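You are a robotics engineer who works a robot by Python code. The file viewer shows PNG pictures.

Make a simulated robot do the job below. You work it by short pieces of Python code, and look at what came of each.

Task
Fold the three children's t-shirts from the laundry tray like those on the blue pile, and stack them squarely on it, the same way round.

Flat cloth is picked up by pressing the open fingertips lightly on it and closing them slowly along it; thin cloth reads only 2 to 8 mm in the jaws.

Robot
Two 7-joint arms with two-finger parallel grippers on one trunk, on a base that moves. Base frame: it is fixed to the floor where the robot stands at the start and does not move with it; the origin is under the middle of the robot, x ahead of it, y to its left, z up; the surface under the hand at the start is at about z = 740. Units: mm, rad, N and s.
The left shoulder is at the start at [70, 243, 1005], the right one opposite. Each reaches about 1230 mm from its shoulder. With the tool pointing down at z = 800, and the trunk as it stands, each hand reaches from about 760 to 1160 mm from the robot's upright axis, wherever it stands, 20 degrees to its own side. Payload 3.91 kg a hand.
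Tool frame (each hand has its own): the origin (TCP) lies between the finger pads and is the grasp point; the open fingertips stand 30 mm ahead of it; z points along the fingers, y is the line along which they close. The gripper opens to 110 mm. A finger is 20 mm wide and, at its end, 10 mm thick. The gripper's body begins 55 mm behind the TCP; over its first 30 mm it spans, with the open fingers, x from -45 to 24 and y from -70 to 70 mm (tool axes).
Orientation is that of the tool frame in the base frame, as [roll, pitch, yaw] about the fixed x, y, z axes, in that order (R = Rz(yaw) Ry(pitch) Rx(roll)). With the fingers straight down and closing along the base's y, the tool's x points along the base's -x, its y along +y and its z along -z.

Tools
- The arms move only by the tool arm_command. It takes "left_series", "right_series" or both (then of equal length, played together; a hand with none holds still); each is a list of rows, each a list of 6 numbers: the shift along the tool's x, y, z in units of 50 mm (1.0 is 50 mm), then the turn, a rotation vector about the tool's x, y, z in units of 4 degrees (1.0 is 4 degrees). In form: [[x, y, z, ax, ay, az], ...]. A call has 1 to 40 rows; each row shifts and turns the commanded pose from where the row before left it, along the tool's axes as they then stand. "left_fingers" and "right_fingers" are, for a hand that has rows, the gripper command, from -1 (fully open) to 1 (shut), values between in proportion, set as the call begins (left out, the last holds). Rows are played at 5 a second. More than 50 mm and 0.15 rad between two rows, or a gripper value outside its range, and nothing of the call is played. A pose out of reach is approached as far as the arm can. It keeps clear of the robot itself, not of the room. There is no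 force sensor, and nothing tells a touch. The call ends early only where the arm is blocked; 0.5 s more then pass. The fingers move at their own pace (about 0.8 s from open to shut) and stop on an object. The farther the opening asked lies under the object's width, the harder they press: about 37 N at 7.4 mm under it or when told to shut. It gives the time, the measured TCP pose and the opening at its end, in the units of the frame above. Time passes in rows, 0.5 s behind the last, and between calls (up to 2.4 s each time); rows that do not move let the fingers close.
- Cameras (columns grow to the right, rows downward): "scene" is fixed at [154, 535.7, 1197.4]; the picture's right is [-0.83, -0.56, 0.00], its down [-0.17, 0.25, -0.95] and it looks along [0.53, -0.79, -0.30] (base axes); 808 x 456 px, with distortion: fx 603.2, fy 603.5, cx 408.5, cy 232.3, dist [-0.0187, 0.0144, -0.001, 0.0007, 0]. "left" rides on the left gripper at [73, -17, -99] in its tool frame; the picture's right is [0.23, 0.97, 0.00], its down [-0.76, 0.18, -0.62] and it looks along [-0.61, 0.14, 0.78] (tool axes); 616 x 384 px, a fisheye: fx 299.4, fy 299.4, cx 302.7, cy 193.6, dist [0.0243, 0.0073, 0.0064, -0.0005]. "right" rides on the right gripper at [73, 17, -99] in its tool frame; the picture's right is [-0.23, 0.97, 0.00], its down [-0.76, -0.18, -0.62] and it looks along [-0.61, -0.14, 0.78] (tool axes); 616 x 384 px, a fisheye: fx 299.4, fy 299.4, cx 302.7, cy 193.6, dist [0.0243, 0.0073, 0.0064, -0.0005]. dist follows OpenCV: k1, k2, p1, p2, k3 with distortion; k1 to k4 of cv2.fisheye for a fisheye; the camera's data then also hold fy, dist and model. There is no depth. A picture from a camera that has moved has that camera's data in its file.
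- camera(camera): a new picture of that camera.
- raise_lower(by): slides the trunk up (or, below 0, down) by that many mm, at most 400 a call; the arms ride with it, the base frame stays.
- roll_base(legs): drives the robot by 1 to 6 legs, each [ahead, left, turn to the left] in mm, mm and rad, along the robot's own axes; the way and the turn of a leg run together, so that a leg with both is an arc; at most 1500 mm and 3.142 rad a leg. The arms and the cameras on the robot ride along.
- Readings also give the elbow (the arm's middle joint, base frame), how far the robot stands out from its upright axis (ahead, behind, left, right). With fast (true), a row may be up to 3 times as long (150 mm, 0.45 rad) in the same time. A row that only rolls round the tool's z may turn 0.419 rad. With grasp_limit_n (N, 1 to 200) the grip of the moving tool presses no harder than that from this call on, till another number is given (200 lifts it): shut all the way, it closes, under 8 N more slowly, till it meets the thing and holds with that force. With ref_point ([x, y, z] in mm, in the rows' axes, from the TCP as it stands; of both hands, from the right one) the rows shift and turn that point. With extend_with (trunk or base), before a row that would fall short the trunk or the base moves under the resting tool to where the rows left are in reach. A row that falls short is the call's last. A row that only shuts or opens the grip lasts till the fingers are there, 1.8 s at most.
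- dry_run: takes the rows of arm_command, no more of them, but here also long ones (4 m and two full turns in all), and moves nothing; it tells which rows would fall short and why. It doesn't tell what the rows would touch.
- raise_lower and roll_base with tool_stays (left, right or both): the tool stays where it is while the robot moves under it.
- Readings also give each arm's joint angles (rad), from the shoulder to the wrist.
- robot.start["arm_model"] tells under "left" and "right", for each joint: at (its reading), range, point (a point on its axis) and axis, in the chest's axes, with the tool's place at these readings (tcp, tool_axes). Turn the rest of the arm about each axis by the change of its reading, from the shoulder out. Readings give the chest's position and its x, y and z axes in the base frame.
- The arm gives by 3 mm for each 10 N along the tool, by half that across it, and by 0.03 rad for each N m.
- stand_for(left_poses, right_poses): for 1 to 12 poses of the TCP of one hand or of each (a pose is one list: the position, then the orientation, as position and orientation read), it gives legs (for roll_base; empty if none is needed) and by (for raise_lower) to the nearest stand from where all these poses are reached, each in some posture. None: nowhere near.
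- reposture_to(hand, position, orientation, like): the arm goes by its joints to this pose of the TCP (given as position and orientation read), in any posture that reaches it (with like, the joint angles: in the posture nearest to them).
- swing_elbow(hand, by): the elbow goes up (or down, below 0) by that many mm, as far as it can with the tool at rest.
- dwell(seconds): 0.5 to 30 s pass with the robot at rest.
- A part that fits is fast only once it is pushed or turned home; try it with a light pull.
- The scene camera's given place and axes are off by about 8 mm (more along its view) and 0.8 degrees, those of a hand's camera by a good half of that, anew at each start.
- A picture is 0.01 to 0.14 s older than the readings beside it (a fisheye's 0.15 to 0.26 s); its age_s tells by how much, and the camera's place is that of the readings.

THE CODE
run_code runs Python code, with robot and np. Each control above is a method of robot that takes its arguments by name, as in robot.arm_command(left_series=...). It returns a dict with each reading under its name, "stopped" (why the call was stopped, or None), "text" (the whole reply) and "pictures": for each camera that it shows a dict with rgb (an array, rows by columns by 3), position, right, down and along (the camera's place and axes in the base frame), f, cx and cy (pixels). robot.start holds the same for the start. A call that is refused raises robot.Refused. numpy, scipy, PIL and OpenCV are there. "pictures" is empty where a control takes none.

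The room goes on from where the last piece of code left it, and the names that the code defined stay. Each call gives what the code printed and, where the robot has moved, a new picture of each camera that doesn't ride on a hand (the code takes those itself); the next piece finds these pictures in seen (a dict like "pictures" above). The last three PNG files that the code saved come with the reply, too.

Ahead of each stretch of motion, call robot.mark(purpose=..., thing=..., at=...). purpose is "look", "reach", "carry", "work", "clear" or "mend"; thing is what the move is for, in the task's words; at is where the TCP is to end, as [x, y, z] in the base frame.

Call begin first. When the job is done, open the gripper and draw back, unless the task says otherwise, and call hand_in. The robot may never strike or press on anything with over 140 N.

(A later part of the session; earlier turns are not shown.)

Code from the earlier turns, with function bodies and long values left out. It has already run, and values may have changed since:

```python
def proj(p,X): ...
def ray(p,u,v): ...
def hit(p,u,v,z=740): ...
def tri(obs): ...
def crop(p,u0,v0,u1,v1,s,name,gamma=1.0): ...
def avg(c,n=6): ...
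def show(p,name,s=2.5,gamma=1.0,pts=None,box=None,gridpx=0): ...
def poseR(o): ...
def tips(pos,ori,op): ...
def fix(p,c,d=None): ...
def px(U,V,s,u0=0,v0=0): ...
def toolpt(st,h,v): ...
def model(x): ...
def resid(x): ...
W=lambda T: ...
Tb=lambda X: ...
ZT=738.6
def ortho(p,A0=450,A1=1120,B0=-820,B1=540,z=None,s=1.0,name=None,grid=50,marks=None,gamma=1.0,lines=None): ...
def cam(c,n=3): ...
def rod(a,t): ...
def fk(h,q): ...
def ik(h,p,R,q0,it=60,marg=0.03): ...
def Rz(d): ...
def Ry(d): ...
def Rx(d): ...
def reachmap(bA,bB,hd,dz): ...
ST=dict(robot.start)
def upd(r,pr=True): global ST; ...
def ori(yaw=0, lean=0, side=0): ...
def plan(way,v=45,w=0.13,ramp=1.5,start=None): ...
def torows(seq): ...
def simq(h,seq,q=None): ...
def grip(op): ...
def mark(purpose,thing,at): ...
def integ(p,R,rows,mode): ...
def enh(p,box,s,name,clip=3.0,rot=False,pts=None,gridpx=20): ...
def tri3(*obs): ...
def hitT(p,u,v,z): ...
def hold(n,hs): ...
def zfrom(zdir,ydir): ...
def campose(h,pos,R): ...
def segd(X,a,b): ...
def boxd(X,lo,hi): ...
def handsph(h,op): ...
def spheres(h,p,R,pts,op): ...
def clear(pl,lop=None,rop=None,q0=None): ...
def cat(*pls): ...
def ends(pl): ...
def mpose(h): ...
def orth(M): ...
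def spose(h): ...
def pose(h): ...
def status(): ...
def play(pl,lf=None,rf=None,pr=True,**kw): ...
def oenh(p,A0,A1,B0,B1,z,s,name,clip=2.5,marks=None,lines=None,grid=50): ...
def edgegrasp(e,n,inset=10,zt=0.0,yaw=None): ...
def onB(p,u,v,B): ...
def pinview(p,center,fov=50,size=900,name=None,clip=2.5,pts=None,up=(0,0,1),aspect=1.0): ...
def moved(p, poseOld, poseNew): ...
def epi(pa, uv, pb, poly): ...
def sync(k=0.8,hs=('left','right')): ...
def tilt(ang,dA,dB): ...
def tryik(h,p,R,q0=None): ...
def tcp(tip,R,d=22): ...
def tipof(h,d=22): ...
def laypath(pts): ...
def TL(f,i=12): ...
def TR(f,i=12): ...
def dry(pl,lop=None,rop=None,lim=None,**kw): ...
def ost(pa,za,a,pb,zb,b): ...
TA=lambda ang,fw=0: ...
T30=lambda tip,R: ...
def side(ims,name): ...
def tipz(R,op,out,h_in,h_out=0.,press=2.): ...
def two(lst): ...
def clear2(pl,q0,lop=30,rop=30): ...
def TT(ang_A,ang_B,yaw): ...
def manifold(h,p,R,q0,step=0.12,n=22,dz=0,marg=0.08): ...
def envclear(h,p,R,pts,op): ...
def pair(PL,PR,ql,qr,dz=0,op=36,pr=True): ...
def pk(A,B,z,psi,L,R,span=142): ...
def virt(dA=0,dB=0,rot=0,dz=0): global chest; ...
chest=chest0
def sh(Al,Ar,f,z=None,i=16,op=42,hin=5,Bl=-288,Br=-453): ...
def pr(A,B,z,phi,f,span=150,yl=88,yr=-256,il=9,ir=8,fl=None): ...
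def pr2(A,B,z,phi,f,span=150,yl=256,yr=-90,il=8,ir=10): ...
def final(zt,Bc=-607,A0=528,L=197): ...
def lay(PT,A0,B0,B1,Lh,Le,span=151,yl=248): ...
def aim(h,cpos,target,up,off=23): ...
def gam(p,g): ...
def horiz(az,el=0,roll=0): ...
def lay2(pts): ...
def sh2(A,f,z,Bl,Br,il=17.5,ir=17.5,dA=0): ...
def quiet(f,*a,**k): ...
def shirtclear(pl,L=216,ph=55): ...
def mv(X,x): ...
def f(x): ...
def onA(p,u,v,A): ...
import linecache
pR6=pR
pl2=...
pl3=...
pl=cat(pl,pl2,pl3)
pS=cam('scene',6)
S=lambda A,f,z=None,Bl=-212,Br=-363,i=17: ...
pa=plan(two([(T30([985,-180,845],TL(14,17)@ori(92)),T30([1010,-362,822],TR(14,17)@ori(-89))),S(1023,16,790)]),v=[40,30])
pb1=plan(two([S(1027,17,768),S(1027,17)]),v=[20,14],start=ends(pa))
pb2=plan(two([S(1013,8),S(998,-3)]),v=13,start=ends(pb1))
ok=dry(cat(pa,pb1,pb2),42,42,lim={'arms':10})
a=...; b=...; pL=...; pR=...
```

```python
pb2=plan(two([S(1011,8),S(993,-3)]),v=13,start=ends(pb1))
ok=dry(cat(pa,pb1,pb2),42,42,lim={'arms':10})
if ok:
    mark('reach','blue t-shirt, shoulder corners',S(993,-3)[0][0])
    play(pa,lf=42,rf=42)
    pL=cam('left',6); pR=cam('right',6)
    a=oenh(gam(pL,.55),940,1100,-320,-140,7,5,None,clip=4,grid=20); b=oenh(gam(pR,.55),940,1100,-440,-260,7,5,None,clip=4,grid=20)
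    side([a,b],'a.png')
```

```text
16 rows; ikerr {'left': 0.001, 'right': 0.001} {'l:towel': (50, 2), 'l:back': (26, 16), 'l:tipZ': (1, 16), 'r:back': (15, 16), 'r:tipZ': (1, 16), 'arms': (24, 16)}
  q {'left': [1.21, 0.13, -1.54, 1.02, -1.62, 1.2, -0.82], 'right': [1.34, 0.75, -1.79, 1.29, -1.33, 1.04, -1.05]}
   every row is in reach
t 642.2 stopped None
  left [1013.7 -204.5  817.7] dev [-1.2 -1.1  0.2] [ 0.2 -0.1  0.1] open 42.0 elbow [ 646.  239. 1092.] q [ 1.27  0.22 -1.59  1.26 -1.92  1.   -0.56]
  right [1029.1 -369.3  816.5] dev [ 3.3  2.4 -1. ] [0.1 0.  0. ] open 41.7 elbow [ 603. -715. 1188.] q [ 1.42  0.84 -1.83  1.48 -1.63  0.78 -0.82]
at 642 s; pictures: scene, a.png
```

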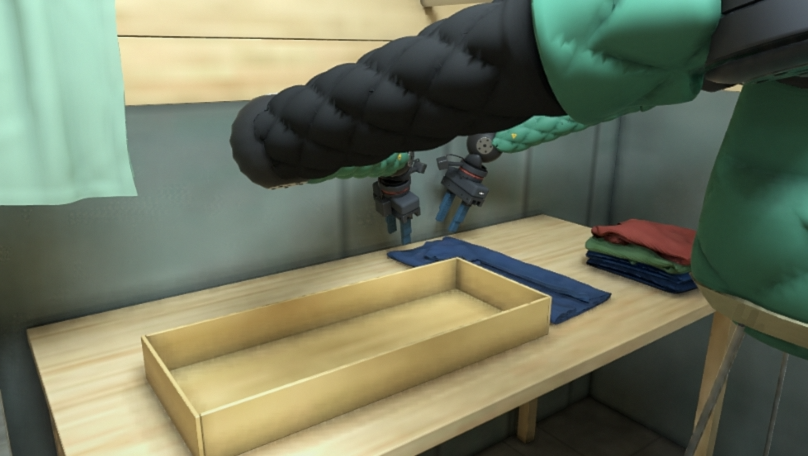

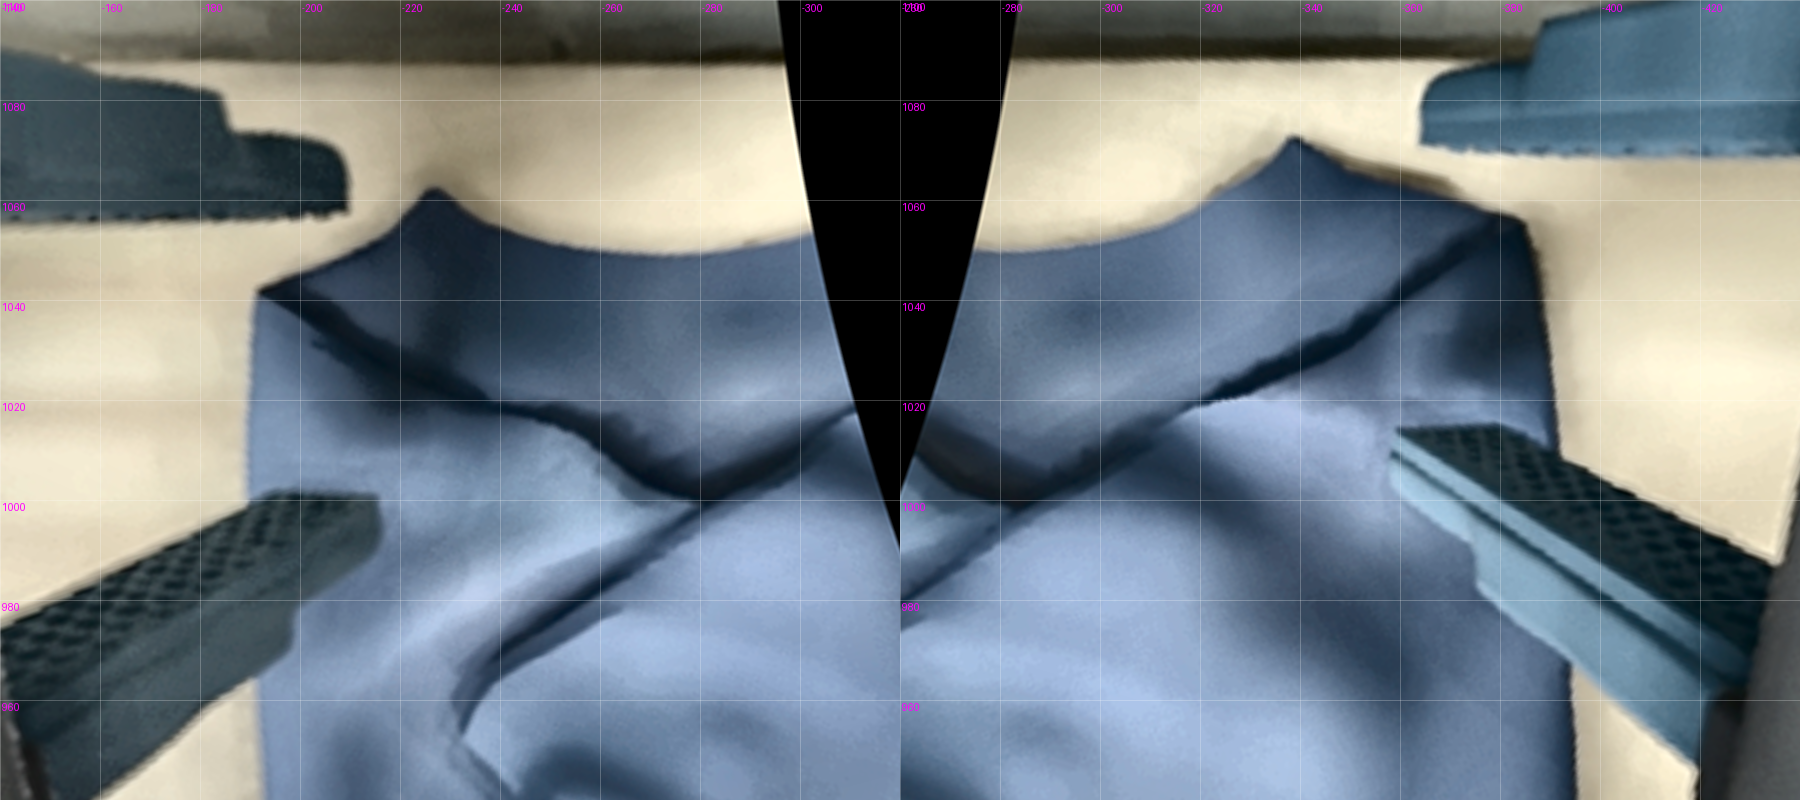

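```python
sync()
S=lambda A,f,z=None,Bl=-209,Br=-365,i=17: sh(A,A+12,f,z,i=i,Bl=Bl,Br=Br)
pb1=plan(two([S(1030,18,768),S(1031,18)]),v=[20,14])
pb2=plan(two([S(1013,9),S(993,-3)]),v=13,start=ends(pb1))
pb=cat(pb1,pb2); ok=dry(pb,42,42,lim={'arms':10})
if ok:
    play(pb)
    pL=cam('left',5); pR=cam('right',5)
    side([enh(gam(pL,.55),(150,0,520,270),2.6,None,clip=4,gridpx=50),enh(gam(pR,.55),(100,0,470,270),2.6,None,clip=4,gridpx=50)],'c.png')
```

```text
9 rows; ikerr {'left': 0.001, 'right': 0.001} {'l:towel': (99, 1), 'l:back': (26, 4), 'l:tipZ': (1, 9), 'r:back': (14, 4), 'r:tipZ': (1, 9), 'arms': (26, 1)}
  q {'left': [1.21, 0.14, -1.54, 1.04, -1.62, 1.19, -0.81], 'right': [1.35, 0.75, -1.8, 1.29, -1.32, 1.04, -1.05]}
   every row is in reach
t 644.4 stopped None
  left [ 996.3 -200.5  773.8] dev [ 1.7 -0.2  2. ] [-0.  -0.2 -0.1] open 42.0 elbow [ 645.  199. 1070.] q [ 1.22  0.15 -1.54  1.07 -1.63  1.19 -0.79]
  right [1006.8 -373.2  774.8] dev [0.2 0.6 3. ] [-0.1 -0.1  0.1] open 41.7 elbow [ 621. -687. 1159.] q [ 1.36  0.77 -1.78  1.32 -1.35  1.04 -1.03]
at 645 s; pictures: scene, c.png
```

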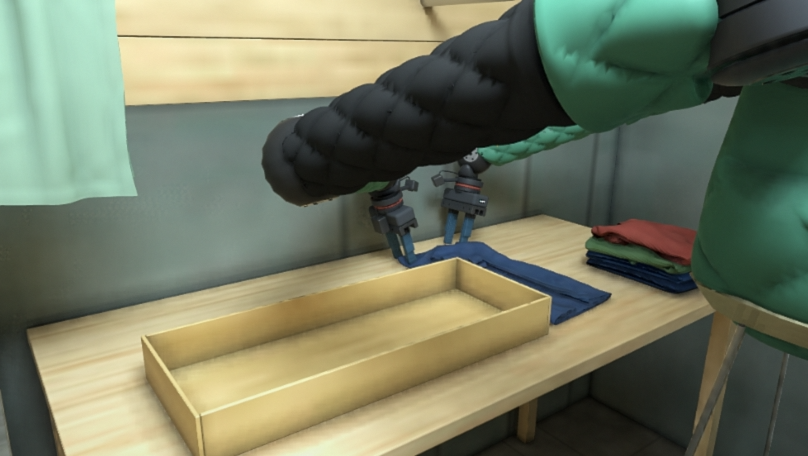

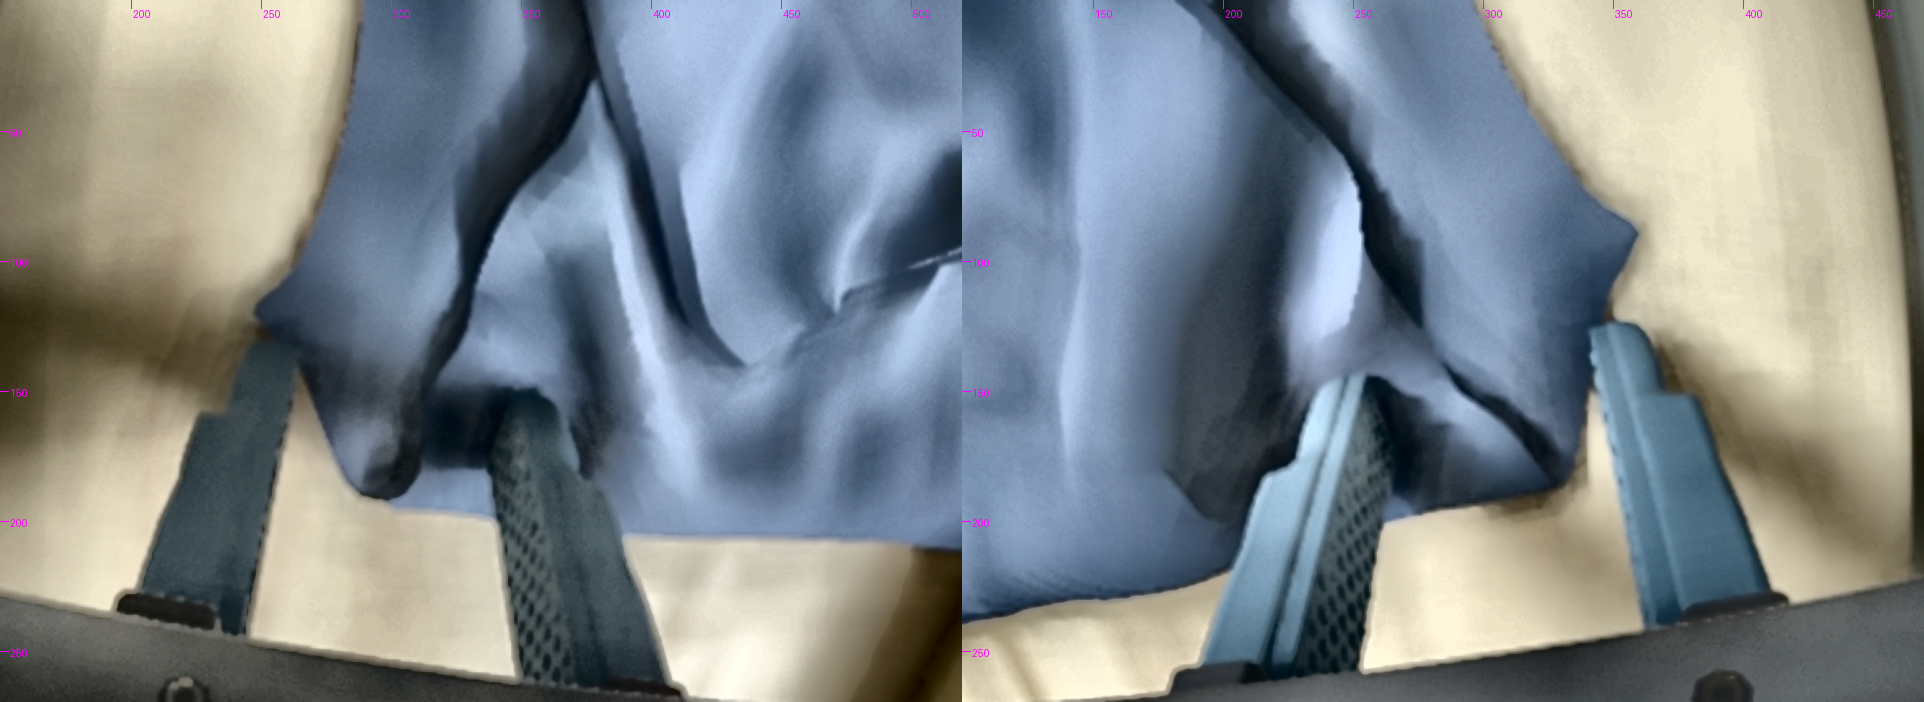

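```python
mark('work','blue t-shirt, fold in half',sh2(610,24,762,-236,-391)[0][0])
play(hold(2,['left','right']),lf=0,rf=0)
W_=[sh2(991,-2,775,-209,-365,17,17,12),sh2(965,2,838,-211,-367,16,18,12),sh2(875,8,903,-217,-372,14,20,12),sh2(750,14,898,-226,-381,13,21,11),sh2(668,18,833,-233,-388,11,22,11),sh2(636,20,785,-236,-391,10,23,11)]
pc=plan(two(W_),v=[22,34,36,36,34,26])
pd=plan(two([sh2(620,22,771,-236,-391,9,23,11),sh2(610,24,762,-236,-391,8,23,11)]),v=16,start=ends(pc))
ok=dry(cat(pc,pd),5,5)
q,b=clear(cat(pc,pd),5,5)
c_,C_=chest(); p_,R_=pd['left'][-1]; _,_,pts=ik('left',C_.T@(p_-c_),C_.T@R_,q['left'],marg=0.0); print((pts@C_.T+c_).round(0))
if ok and (pts@C_.T+c_)[3][2]>935 and min(ST['left_opening'],ST['right_opening'])>2.5:
    play(pc)
    pS=cam('scene',4); pL=cam('left',6); pR=cam('right',6)
    a=oenh(gam(pL,.55),540,860,-460,-160,8,3,None,clip=4,grid=20); b=oenh(gam(pR,.55),540,860,-460,-160,8,3,None,clip=4,grid=20)
    side([a,b],'a.png')
    enh(gam(pS,.5),(440,210,660,340),7,'b.png',clip=4,gridpx=20)
```

```text
t 649.9 stopped None
  left [ 995.6 -202.   774.9] dev [ 1.1 -1.8  3.1] [-0.6  0.1 -0.2] open 4.1 elbow [ 642.  198. 1071.] q [ 1.21  0.15 -1.53  1.07 -1.62  1.19 -0.8 ]
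  right [1006.  -373.9  774.4] dev [-0.5 -0.1  2.6] [ 0.1 -0.2  0. ] open 6.8 elbow [ 621. -687. 1159.] q [ 1.35  0.77 -1.78  1.32 -1.34  1.04 -1.03]
22 rows; ikerr {'left': 0.001, 'right': 0.001} {'l:rail': (101, 8), 'l:towel': (58, 9), 'l:back': (27, 1), 'l:tray': (19, 21), 'l:tipZ': (12, 1), 'r:back': (15, 1), 'r:pile': (28, 22), 'r:tipZ': (12, 1), 'r:bodyZ': (56, 22), 'arms': (21, 22)}
  q {'left': [1.19, 0.3, -1.88, 2.13, -2.55, 1.42, 0.33], 'right': [1.16, 1.36, -1.94, 2.35, -2.67, 0.65, -0.02]}
   every row is in reach
22 rows; ikerr {'left': 0.001, 'right': 0.001} {'l:rail': (101, 8), 'l:towel': (58, 9), 'l:back': (27, 1), 'l:tray': (19, 21), 'l:tipZ': (12, 1), 'r:back': (15, 1), 'r:pile': (28, 22), 'r:tipZ': (12, 1), 'r:bodyZ': (56, 22), 'arms': (21, 22)}
  q {'left': [1.19, 0.3, -1.88, 2.13, -2.55, 1.42, 0.33], 'right': [1.16, 1.36, -1.94, 2.35, -2.67, 0.65, -0.02]}
[[ 157.   21. 1255.]
 [ 148.  107. 1255.]
 [ 287.  168. 1197.]
 [ 620.  277. 1047.]
 [ 609.  118. 1007.]
 [ 521. -206.  961.]
 [ 543. -214.  911.]]
t 654.1 stopped None
  left [ 626.6 -230.6  811.9] dev [ 0.8  0.3 -0.8] [-0.2  0.1 -0. ] open 3.7 elbow [ 613.  297. 1061.] q [ 1.21  0.33 -1.8   2.12 -2.44  1.37  0.25]
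  right [ 635.9 -402.8  809.1] dev [-1.1 -0.3 -1.8] [-0.  -0.1  0.2] open 6.7 elbow [ 374. -882. 1198.] q [ 1.26  1.36 -1.94  2.34 -2.41  0.67 -0.19]
at 654 s; pictures: scene, a.png, b.png
```

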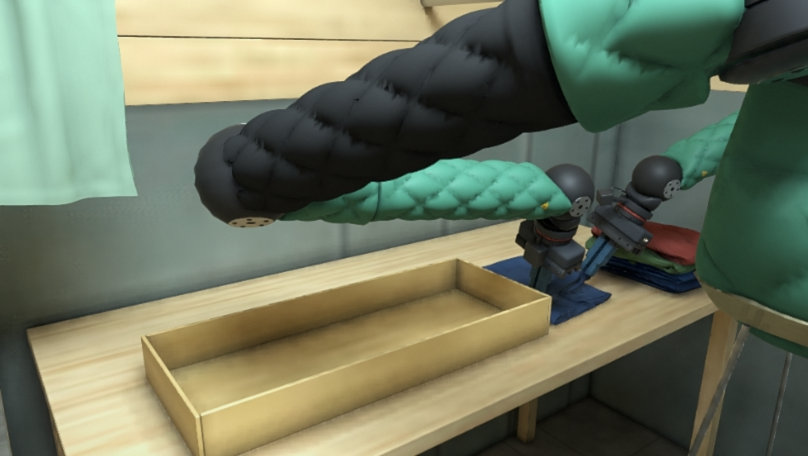

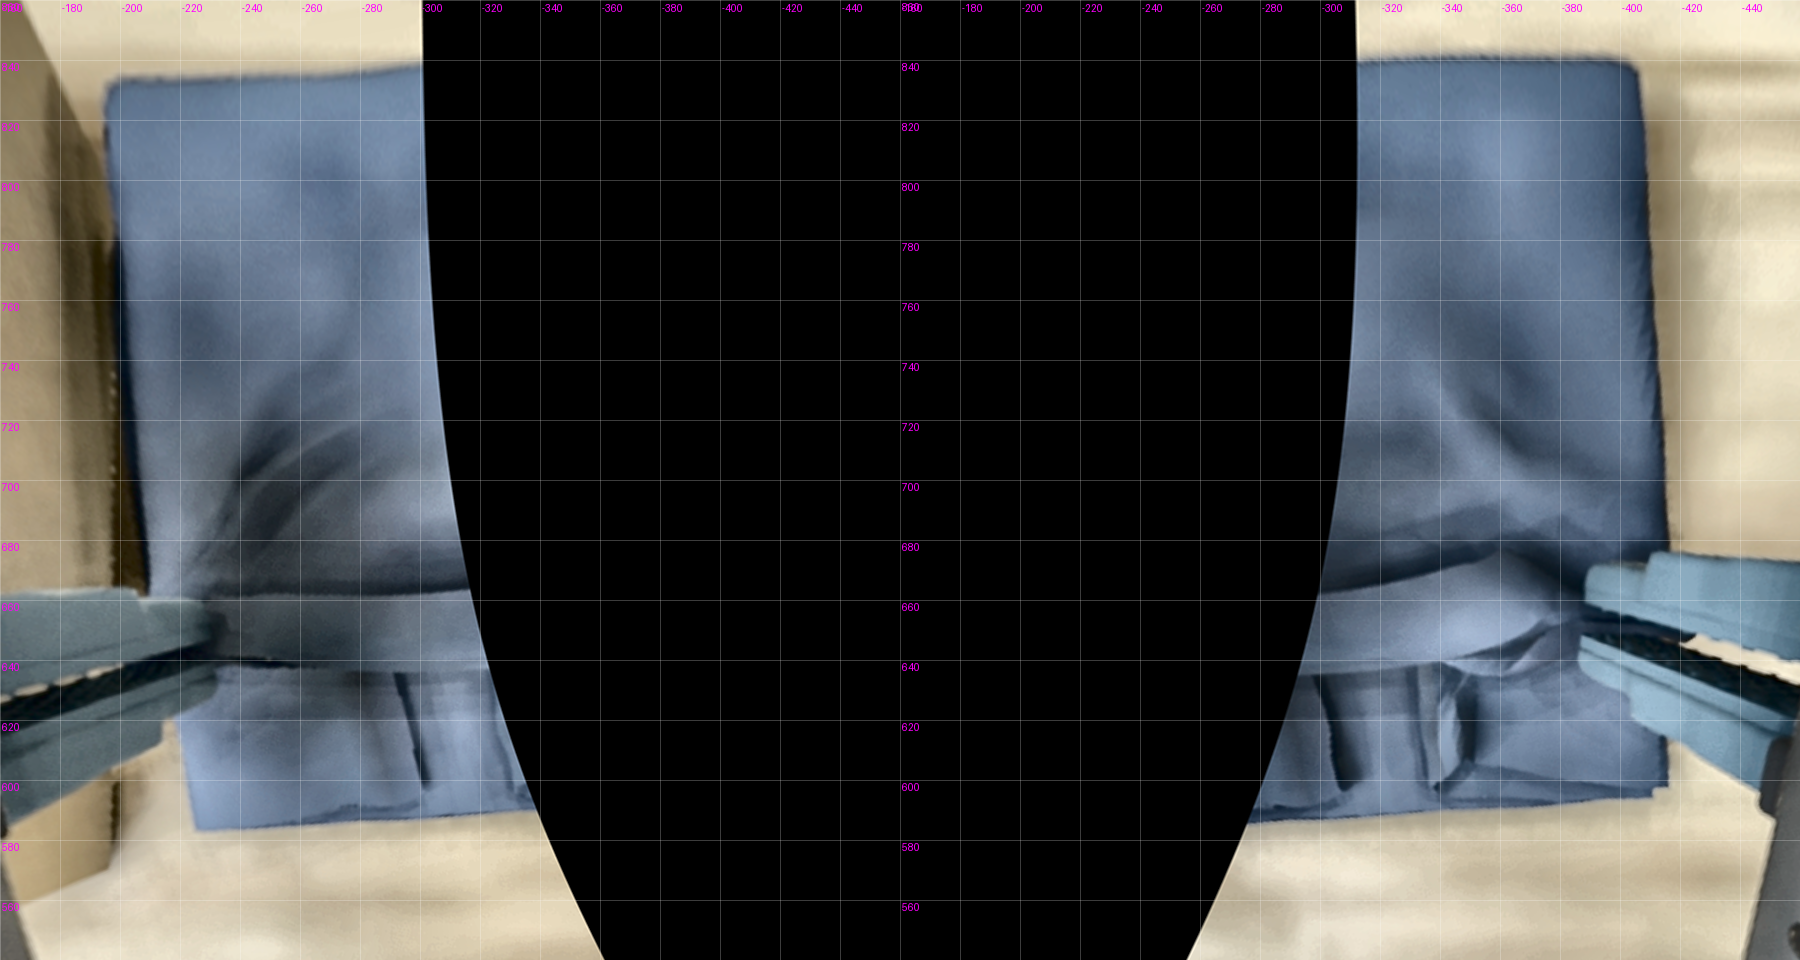

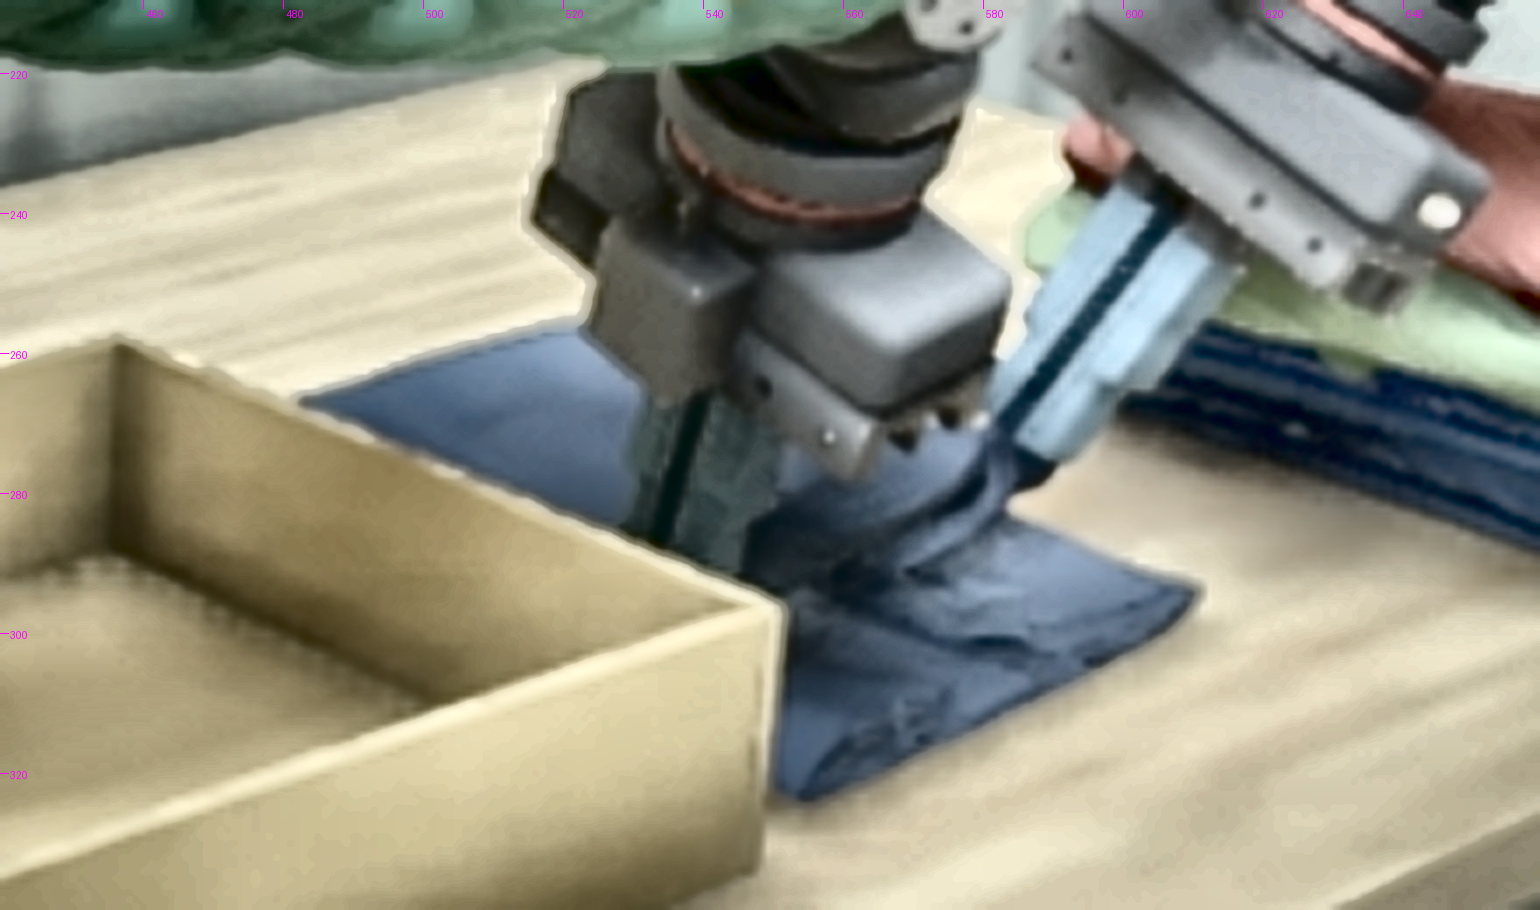

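```python
sync()
pd=plan(two([sh2(619,22,771,-237,-392,9,23,11),sh2(608,24,762,-237,-392,8,23,11)]),v=16)
pe=cat({h:[pd[h][-1]]*3 for h in pd},plan(two([sh2(599,22,779,-237,-393,8,22,11),sh2(598,14,806,-238,-394,10,21,10)]),v=20,start=ends(pd)))
assert dry(cat(pd,pe),30,30,lim={'tray':10})
play(pd)
mark('reach','blue t-shirt, both neck-end corners, all layers',sh2(598,14,806,-238,-394,10,21)[0][0])
play(pe,lf=30,rf=30)
pS=cam('scene',6); pL=cam('left',6); pR=cam('right',6)
a=oenh(gam(pL,.55),540,860,-460,-160,14,3,None,clip=4,grid=20); b=oenh(gam(pR,.55),540,860,-460,-160,14,3,None,clip=4,grid=20)
side([a,b],'a.png')
enh(gam(pS,.5),(480,240,640,340),10,'b.png',clip=4,gridpx=20)
side([enh(gam(pL,.55),(150,0,616,300),2.1,None,clip=4,gridpx=50),enh(gam(pR,.55),(0,0,466,300),2.1,None,clip=4,gridpx=50)],'c.png')
```

```text
10 rows; ikerr {'left': 0.001, 'right': 0.001} {'l:towel': (95, 10), 'l:tray': (20, 2), 'l:tipZ': (14, 4), 'r:pile': (27, 4), 'r:tipZ': (12, 4), 'r:bodyZ': (56, 4), 'arms': (19, 8)}
  q {'left': [1.21, 0.33, -1.77, 2.16, -2.31, 1.39, 0.24], 'right': [1.3, 1.38, -1.94, 2.39, -2.24, 0.77, -0.28]}
   every row is in reach
t 655.3 stopped None
  left [ 595.6 -234.5  790.1] dev [-0.2 -1.5  1. ] [-0.1 -0.  -0.3] open 4.1 elbow [ 617.  278. 1045.] q [ 1.18  0.3  -1.87  2.15 -2.56  1.44  0.33]
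  right [ 607.6 -403.6  788. ] dev [ 0.4 -0.2  0.9] [ 0.1 -0.3  0.1] open 6.8 elbow [ 360. -882. 1186.] q [ 1.15  1.38 -1.92  2.37 -2.68  0.65 -0.02]
t 657.8 stopped None
  left [ 591.4 -232.1  835.6] dev [0.6 0.8 0.9] [-0.2 -0.   0.1] open 29.8 elbow [ 616.  298. 1063.] q [ 1.22  0.34 -1.76  2.18 -2.31  1.4   0.26]
  right [ 601.7 -403.1  834.6] dev [0.8 1.5 1.5] [ 0.  -0.4  0.1] open 30.6 elbow [ 358. -885. 1206.] q [ 1.33  1.4  -1.96  2.41 -2.25  0.78 -0.27]
at 658 s; pictures: scene, a.png, b.png, c.png
```

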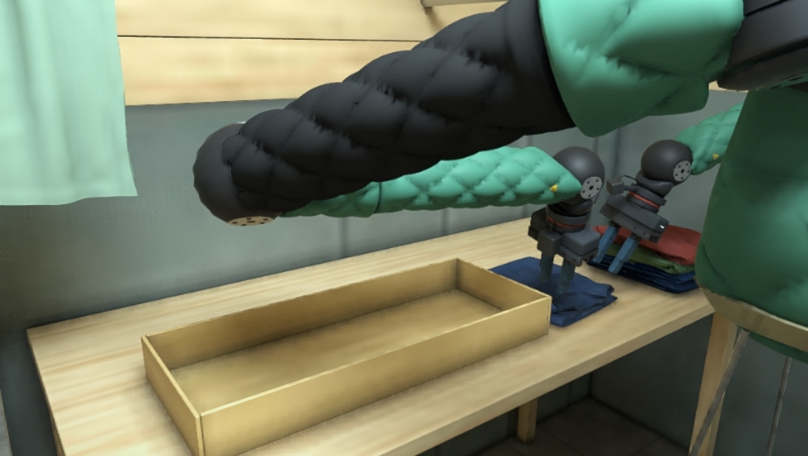

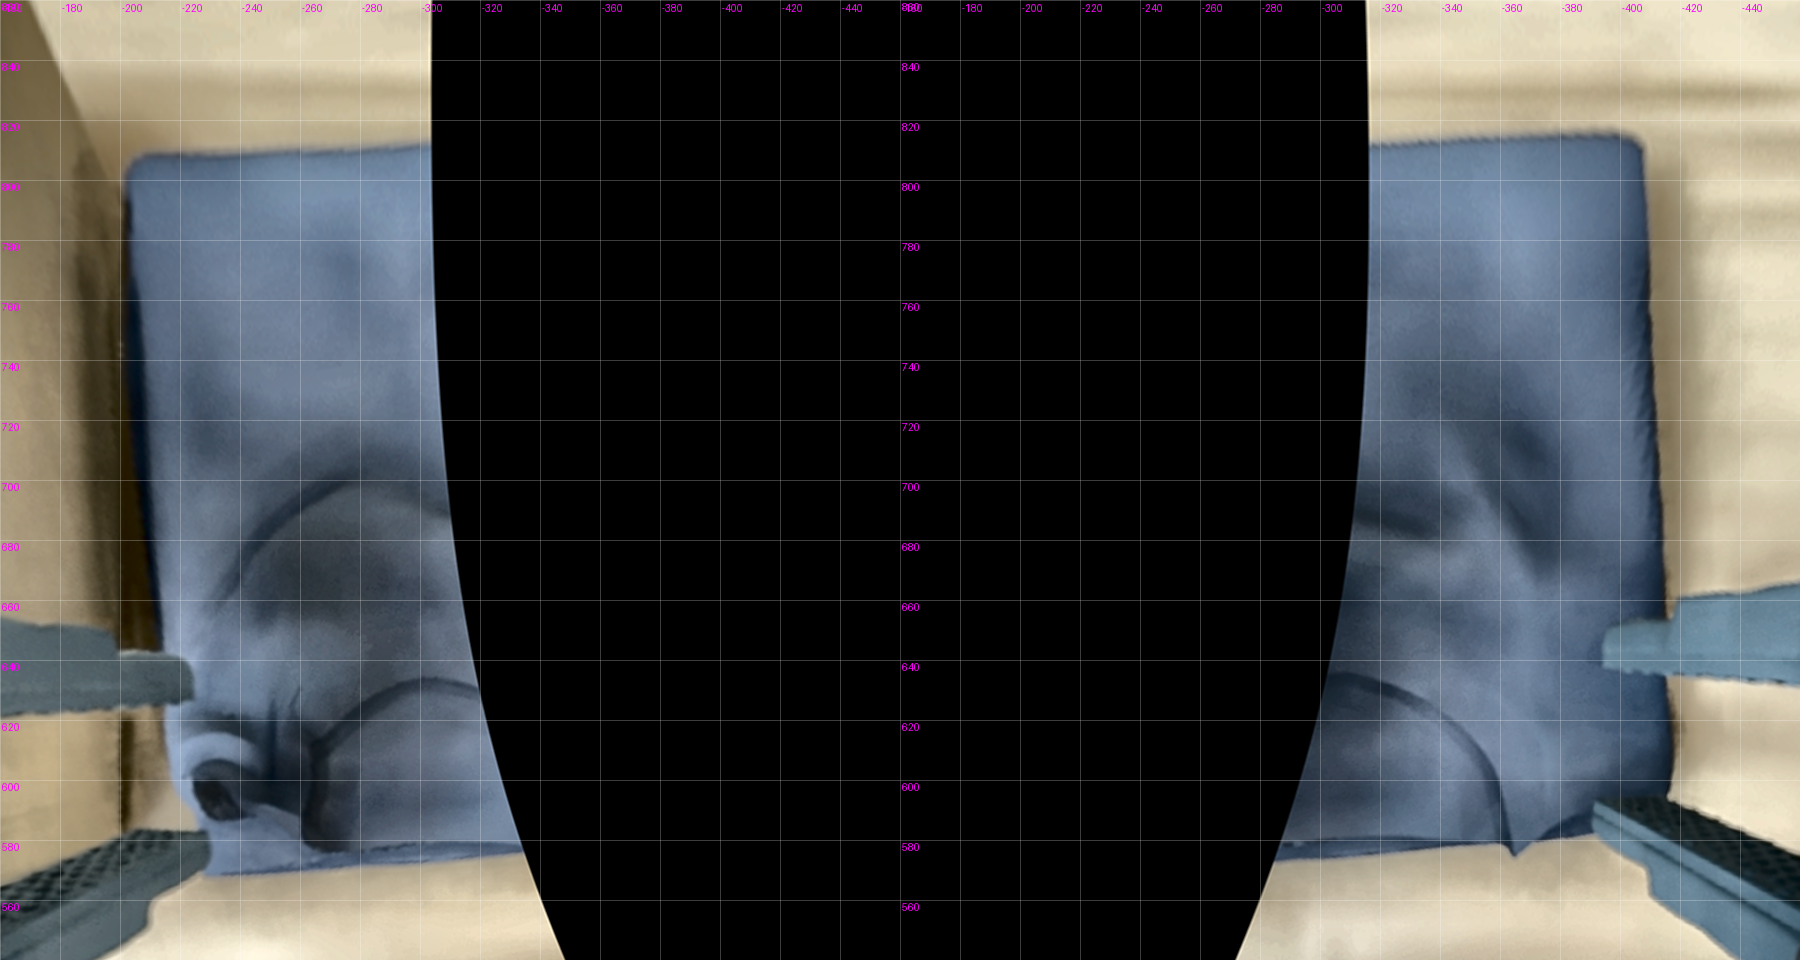

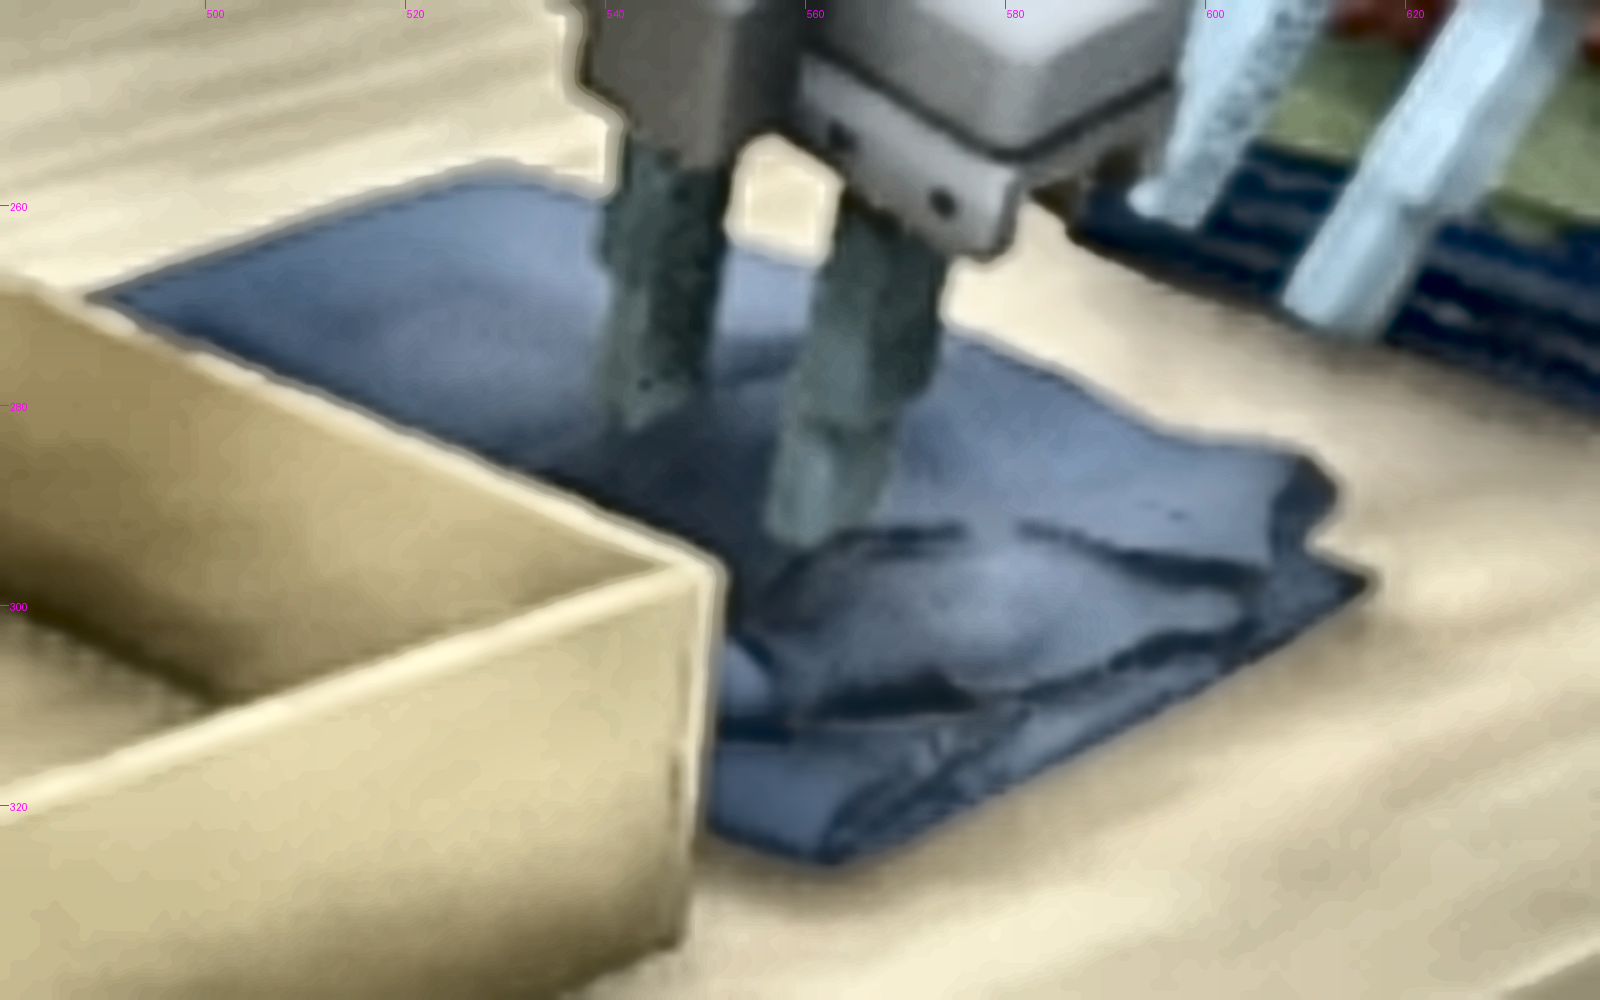

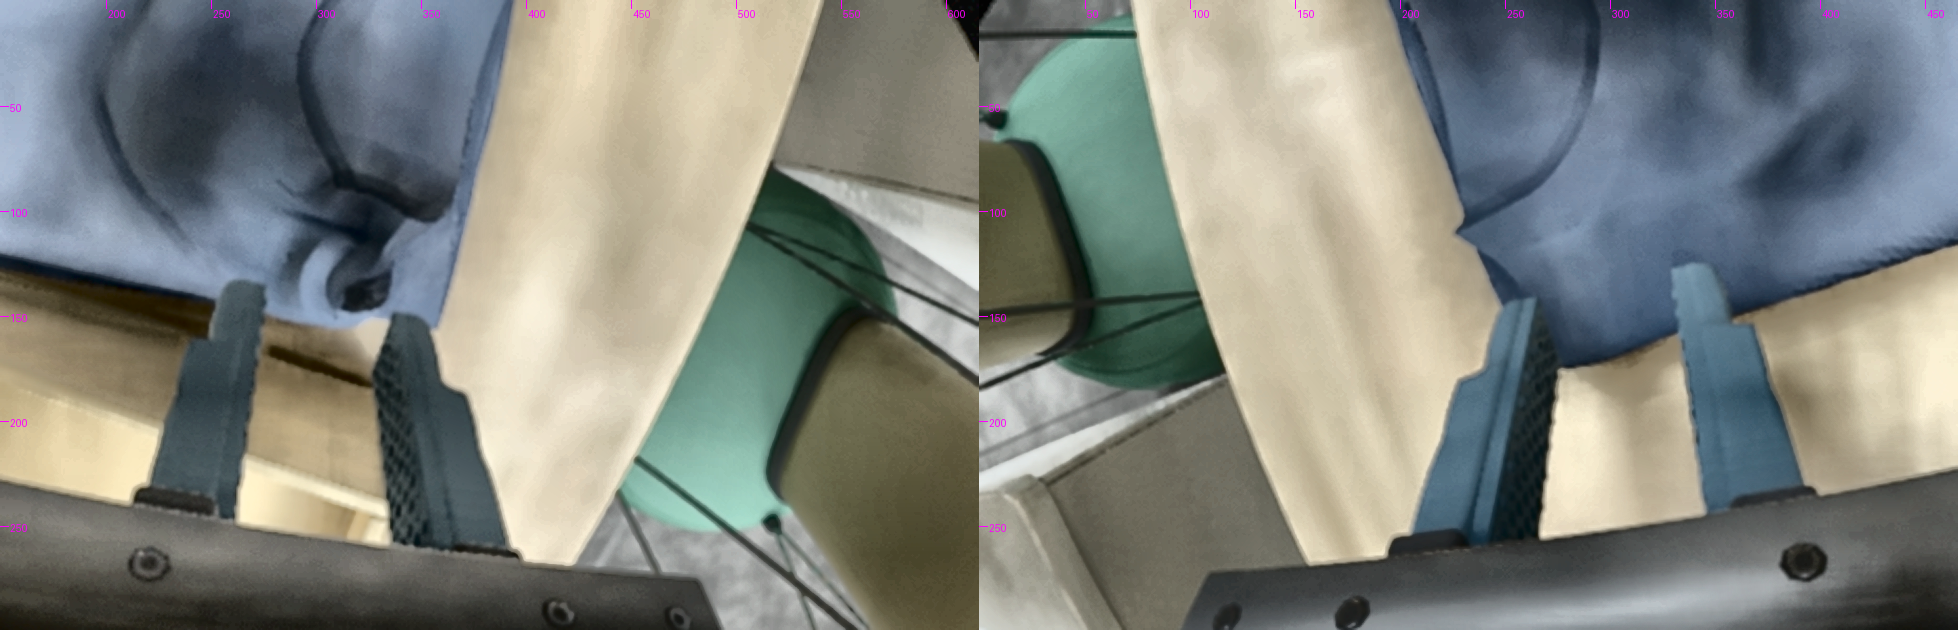

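```python
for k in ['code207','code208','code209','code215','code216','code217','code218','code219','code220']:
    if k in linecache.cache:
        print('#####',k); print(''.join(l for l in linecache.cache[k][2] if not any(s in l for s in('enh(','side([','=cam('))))
for z in(3,10,20):
    print(z,'L',[hitT(pL,u,v,ZT+z).round(0)[:2].tolist() for u,v in((359,155),(368,110),(335,148),(295,150),(293,125))])
    print(z,'R',[hitT(pR,u,v,ZT+z).round(0)[:2].tolist() for u,v in((227,110),(250,142),(277,174),(300,170))])
```

```text
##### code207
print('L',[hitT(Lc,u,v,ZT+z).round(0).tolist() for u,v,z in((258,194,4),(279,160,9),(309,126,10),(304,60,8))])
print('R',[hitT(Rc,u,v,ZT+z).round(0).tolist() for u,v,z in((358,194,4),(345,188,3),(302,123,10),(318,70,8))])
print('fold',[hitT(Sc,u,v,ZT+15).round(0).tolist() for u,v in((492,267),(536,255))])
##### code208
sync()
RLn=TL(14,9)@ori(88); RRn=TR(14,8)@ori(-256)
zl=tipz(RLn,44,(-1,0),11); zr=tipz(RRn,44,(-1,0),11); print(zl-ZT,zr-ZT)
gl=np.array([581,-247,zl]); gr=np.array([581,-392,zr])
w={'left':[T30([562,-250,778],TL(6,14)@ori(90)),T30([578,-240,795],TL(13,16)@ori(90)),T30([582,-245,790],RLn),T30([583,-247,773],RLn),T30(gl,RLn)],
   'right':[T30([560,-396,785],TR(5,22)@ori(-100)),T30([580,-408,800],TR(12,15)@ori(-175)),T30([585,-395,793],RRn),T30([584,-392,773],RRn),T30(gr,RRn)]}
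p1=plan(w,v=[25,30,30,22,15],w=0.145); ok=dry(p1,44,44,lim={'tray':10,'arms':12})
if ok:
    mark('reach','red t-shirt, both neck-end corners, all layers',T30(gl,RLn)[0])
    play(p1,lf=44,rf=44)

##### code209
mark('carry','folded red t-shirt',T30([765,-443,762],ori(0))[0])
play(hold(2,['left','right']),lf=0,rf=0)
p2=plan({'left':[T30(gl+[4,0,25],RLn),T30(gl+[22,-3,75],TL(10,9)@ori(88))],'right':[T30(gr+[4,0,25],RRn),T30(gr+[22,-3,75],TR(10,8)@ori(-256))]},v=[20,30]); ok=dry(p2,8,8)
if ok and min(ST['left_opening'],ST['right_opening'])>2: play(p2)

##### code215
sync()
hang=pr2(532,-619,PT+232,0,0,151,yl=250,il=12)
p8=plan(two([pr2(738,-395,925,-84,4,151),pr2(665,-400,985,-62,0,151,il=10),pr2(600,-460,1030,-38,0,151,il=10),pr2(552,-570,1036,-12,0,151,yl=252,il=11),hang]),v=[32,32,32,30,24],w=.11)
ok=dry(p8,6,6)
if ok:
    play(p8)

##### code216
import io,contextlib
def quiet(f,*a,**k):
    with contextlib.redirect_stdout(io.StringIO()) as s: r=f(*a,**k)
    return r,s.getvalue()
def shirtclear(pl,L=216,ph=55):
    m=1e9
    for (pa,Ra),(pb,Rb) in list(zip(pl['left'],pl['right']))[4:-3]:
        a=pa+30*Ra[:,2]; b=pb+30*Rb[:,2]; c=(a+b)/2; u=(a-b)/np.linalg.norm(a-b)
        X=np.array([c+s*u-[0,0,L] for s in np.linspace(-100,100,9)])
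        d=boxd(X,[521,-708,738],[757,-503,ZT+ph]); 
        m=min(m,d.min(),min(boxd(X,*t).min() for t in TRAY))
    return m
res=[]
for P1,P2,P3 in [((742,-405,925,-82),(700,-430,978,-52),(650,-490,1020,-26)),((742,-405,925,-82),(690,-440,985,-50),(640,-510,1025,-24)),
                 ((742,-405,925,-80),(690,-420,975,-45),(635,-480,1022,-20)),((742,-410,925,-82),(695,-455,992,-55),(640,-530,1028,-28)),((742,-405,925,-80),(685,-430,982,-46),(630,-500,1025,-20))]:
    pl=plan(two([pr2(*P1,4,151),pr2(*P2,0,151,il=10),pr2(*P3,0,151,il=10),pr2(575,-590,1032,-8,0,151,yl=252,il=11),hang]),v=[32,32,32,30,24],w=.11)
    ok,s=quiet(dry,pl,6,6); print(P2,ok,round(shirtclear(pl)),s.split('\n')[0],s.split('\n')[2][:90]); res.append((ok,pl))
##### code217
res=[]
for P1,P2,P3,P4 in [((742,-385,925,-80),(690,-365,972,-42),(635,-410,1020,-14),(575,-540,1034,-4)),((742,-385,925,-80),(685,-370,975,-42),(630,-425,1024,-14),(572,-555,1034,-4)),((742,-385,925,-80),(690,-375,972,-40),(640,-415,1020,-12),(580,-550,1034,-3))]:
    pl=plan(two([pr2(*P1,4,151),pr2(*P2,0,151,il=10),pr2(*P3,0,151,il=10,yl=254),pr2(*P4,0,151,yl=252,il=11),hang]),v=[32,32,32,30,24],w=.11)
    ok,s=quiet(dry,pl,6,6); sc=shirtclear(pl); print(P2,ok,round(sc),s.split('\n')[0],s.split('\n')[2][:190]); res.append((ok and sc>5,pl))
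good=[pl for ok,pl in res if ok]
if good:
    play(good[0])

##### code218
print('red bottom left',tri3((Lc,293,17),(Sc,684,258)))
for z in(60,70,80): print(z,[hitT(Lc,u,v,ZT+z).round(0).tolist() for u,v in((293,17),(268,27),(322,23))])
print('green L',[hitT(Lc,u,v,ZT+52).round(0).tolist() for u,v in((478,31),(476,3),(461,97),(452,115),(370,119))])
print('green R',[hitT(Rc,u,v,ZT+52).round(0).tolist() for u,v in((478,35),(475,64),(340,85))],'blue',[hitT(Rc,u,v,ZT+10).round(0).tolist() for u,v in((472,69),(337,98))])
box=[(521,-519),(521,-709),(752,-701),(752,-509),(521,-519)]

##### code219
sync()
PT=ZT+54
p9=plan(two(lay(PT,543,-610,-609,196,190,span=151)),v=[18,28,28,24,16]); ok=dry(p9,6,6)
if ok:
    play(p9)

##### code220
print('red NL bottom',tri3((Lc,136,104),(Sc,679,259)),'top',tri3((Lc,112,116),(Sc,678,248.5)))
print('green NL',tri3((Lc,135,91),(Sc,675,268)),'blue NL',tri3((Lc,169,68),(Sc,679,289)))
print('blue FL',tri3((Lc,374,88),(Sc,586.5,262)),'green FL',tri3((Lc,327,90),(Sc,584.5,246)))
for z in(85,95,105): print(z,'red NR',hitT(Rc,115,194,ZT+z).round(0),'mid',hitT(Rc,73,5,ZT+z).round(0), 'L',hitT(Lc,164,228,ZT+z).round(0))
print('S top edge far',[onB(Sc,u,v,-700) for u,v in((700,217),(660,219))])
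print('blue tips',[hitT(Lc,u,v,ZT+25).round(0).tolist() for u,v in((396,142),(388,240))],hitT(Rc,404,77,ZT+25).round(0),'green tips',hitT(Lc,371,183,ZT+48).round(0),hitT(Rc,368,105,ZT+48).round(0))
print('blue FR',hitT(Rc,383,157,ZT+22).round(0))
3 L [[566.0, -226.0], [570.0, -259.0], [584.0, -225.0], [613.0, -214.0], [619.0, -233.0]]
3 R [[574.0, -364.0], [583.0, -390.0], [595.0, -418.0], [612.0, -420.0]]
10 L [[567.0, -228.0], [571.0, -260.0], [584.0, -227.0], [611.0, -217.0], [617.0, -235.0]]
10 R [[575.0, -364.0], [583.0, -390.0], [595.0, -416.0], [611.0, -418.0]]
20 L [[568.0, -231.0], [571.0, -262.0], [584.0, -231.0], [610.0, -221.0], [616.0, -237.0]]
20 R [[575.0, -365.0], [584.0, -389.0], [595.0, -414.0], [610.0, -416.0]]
at 658 s; pictures: none, as the robot has not moved
```

```python
sync()
RLn=TL(14,9)@ori(88); RRn=TR(14,8)@ori(-256)
zl=tipz(RLn,52,(-1,0),11); zr=tipz(RRn,44,(-1,0),11); print(zl-ZT,zr-ZT)
gl=np.array([588,-243,zl]); gr=np.array([595,-393,zr])
w={'left':[T30([592,-238,803],TL(13,14)@ori(90)),T30([590,-241,792],RLn),T30([590,-243,775],RLn),T30(gl,RLn)],
   'right':[T30([600,-404,812],TR(12,15)@ori(-175)),T30([599,-395,795],RRn),T30([598,-393,773],RRn),T30(gr,RRn)]}
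p1=plan(w,v=[30,30,22,15],w=0.145); ok=dry(p1,52,44,lim={'tray':10,'arms':12})
p2=plan({'left':[T30(gl+[4,0,25],RLn),T30(gl+[22,-3,75],TL(10,9)@ori(88))],'right':[T30(gr+[4,0,25],RRn),T30(gr+[22,-3,75],TR(10,8)@ori(-256))]},v=[20,30],start=ends(p1))
def turn1(M1,phi,start,zh=968):
    u=np.array([np.cos(np.radians(phi)),np.sin(np.radians(phi))]); M1=np.array(M1,float); P=lambda s:M1+s*u
    p3=plan(two([pr(665,-325,905,3,5,150),pr(735,-330,zh-3,16,2),pr(*(P(194)*.6+np.array([735,-330])*.4+[0,-12]),zh+3,phi*.66,2,il=11),pr(*P(194),zh,phi,2,il=13,ir=10)]),v=[32,32,32,30],w=0.12,start=start)
    p4=plan(two([pr(*P(192),942,phi,4,150,il=14,ir=10),pr(*P(139),890,phi,10,151,il=15,ir=10),pr(*P(72),830,phi,17,152,il=16,ir=11),pr(*P(19),783,phi,24,152,il=16,ir=11),pr(*P(0),763,phi,28,152,il=16,ir=11)]),v=[25,30,30,26,18],start=ends(p3))
    return p3,p4
for M1,phi in [((878,-430),80),((860,-432),82),((840,-432),85),((820,-428),90)]:
    p3,p4=turn1(M1,phi,ends(p2))
    ok,s=quiet(dry,cat(p1,p2,p3,p4),6,6); print(M1,phi,ok,round(shirtclear(cat(p2,p3),ph=95)),s)
```

```text
7.4414274916262 6.43011300373314
25 rows; ikerr {'left': 0.001, 'right': 0.001} {'l:towel': (93, 1), 'l:tray': (14, 25), 'l:tipZ': (-1, 25), 'r:pile': (7, 25), 'r:tipZ': (-1, 25), 'arms': (25, 1)}
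  q {'left': [1.16, 0.31, -1.84, 2.11, -2.39, 1.36, 0.23], 'right': [1.05, 1.27, -1.78, 2.37, -2.45, 1.04, 2.76]}
   every row is in reach
(878, -430) 80 False 27 61 rows; ikerr {'left': 0.001, 'right': 0.001} {'l:rail': (43, 47), 'l:towel': (76, 36), 'l:tray': (14, 25), 'l:pile': (-13, 61), 'l:tipZ': (4, 25), 'l:bodyZ': (57, 61), 'r:rail': (37, 48), 'r:back': (-18, 48), 'r:pile': (7, 25), 'r:tipZ': (3, 25), 'arms': (25, 1)}
  q {'left': [1.24, -0.28, -1.81, 1.21, -2.23, 1.73, 1.27], 'right': [1.1, 0.94, -1.42, 1.36, -1.25, 1.17, 0.27]}
   every row is in reach
   TOO CLOSE {'r:back': -18}

(860, -432) 82 False 30 61 rows; ikerr {'left': 0.001, 'right': 0.001} {'l:rail': (48, 48), 'l:towel': (76, 36), 'l:tray': (14, 25), 'l:pile': (-13, 61), 'l:tipZ': (4, 25), 'l:bodyZ': (57, 61), 'r:rail': (37, 48), 'r:back': (5, 48), 'r:pile': (7, 25), 'r:tipZ': (3, 25), 'arms': (25, 1)}
  q {'left': [1.23, -0.28, -1.81, 1.23, -2.21, 1.76, 1.32], 'right': [1.1, 0.96, -1.44, 1.4, -1.25, 1.17, 0.26]}
   every row is in reach
   TOO CLOSE {'r:back': 5}

(840, -432) 85 True 33 62 rows; ikerr {'left': 0.001, 'right': 0.001} {'l:rail': (59, 49), 'l:towel': (75, 36), 'l:tray': (14, 25), 'l:pile': (-13, 61), 'l:tipZ': (4, 25), 'l:bodyZ': (57, 62), 'r:rail': (36, 49), 'r:back': (34, 49), 'r:pile': (7, 25), 'r:tipZ': (3, 25), 'arms': (25, 1)}
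  q {'left': [1.22, -0.29, -1.81, 1.25, -2.19, 1.79, 1.4], 'right': [1.11, 0.98, -1.45, 1.45, -1.25, 1.17, 0.23]}
   every row is in reach

(820, -428) 90 True 32 62 rows; ikerr {'left': 0.001, 'right': 0.001} {'l:rail': (78, 38), 'l:towel': (76, 36), 'l:tray': (14, 25), 'l:pile': (-13, 61), 'l:tipZ': (4, 25), 'l:bodyZ': (57, 62), 'r:rail': (36, 48), 'r:pile': (7, 25), 'r:tipZ': (3, 25), 'arms': (25, 1)}
  q {'left': [1.21, -0.3, -1.8, 1.25, -2.16, 1.83, 1.49], 'right': [1.11, 0.98, -1.47, 1.48, -1.26, 1.19, 0.19]}
   every row is in reach
at 658 s; pictures: scene
```

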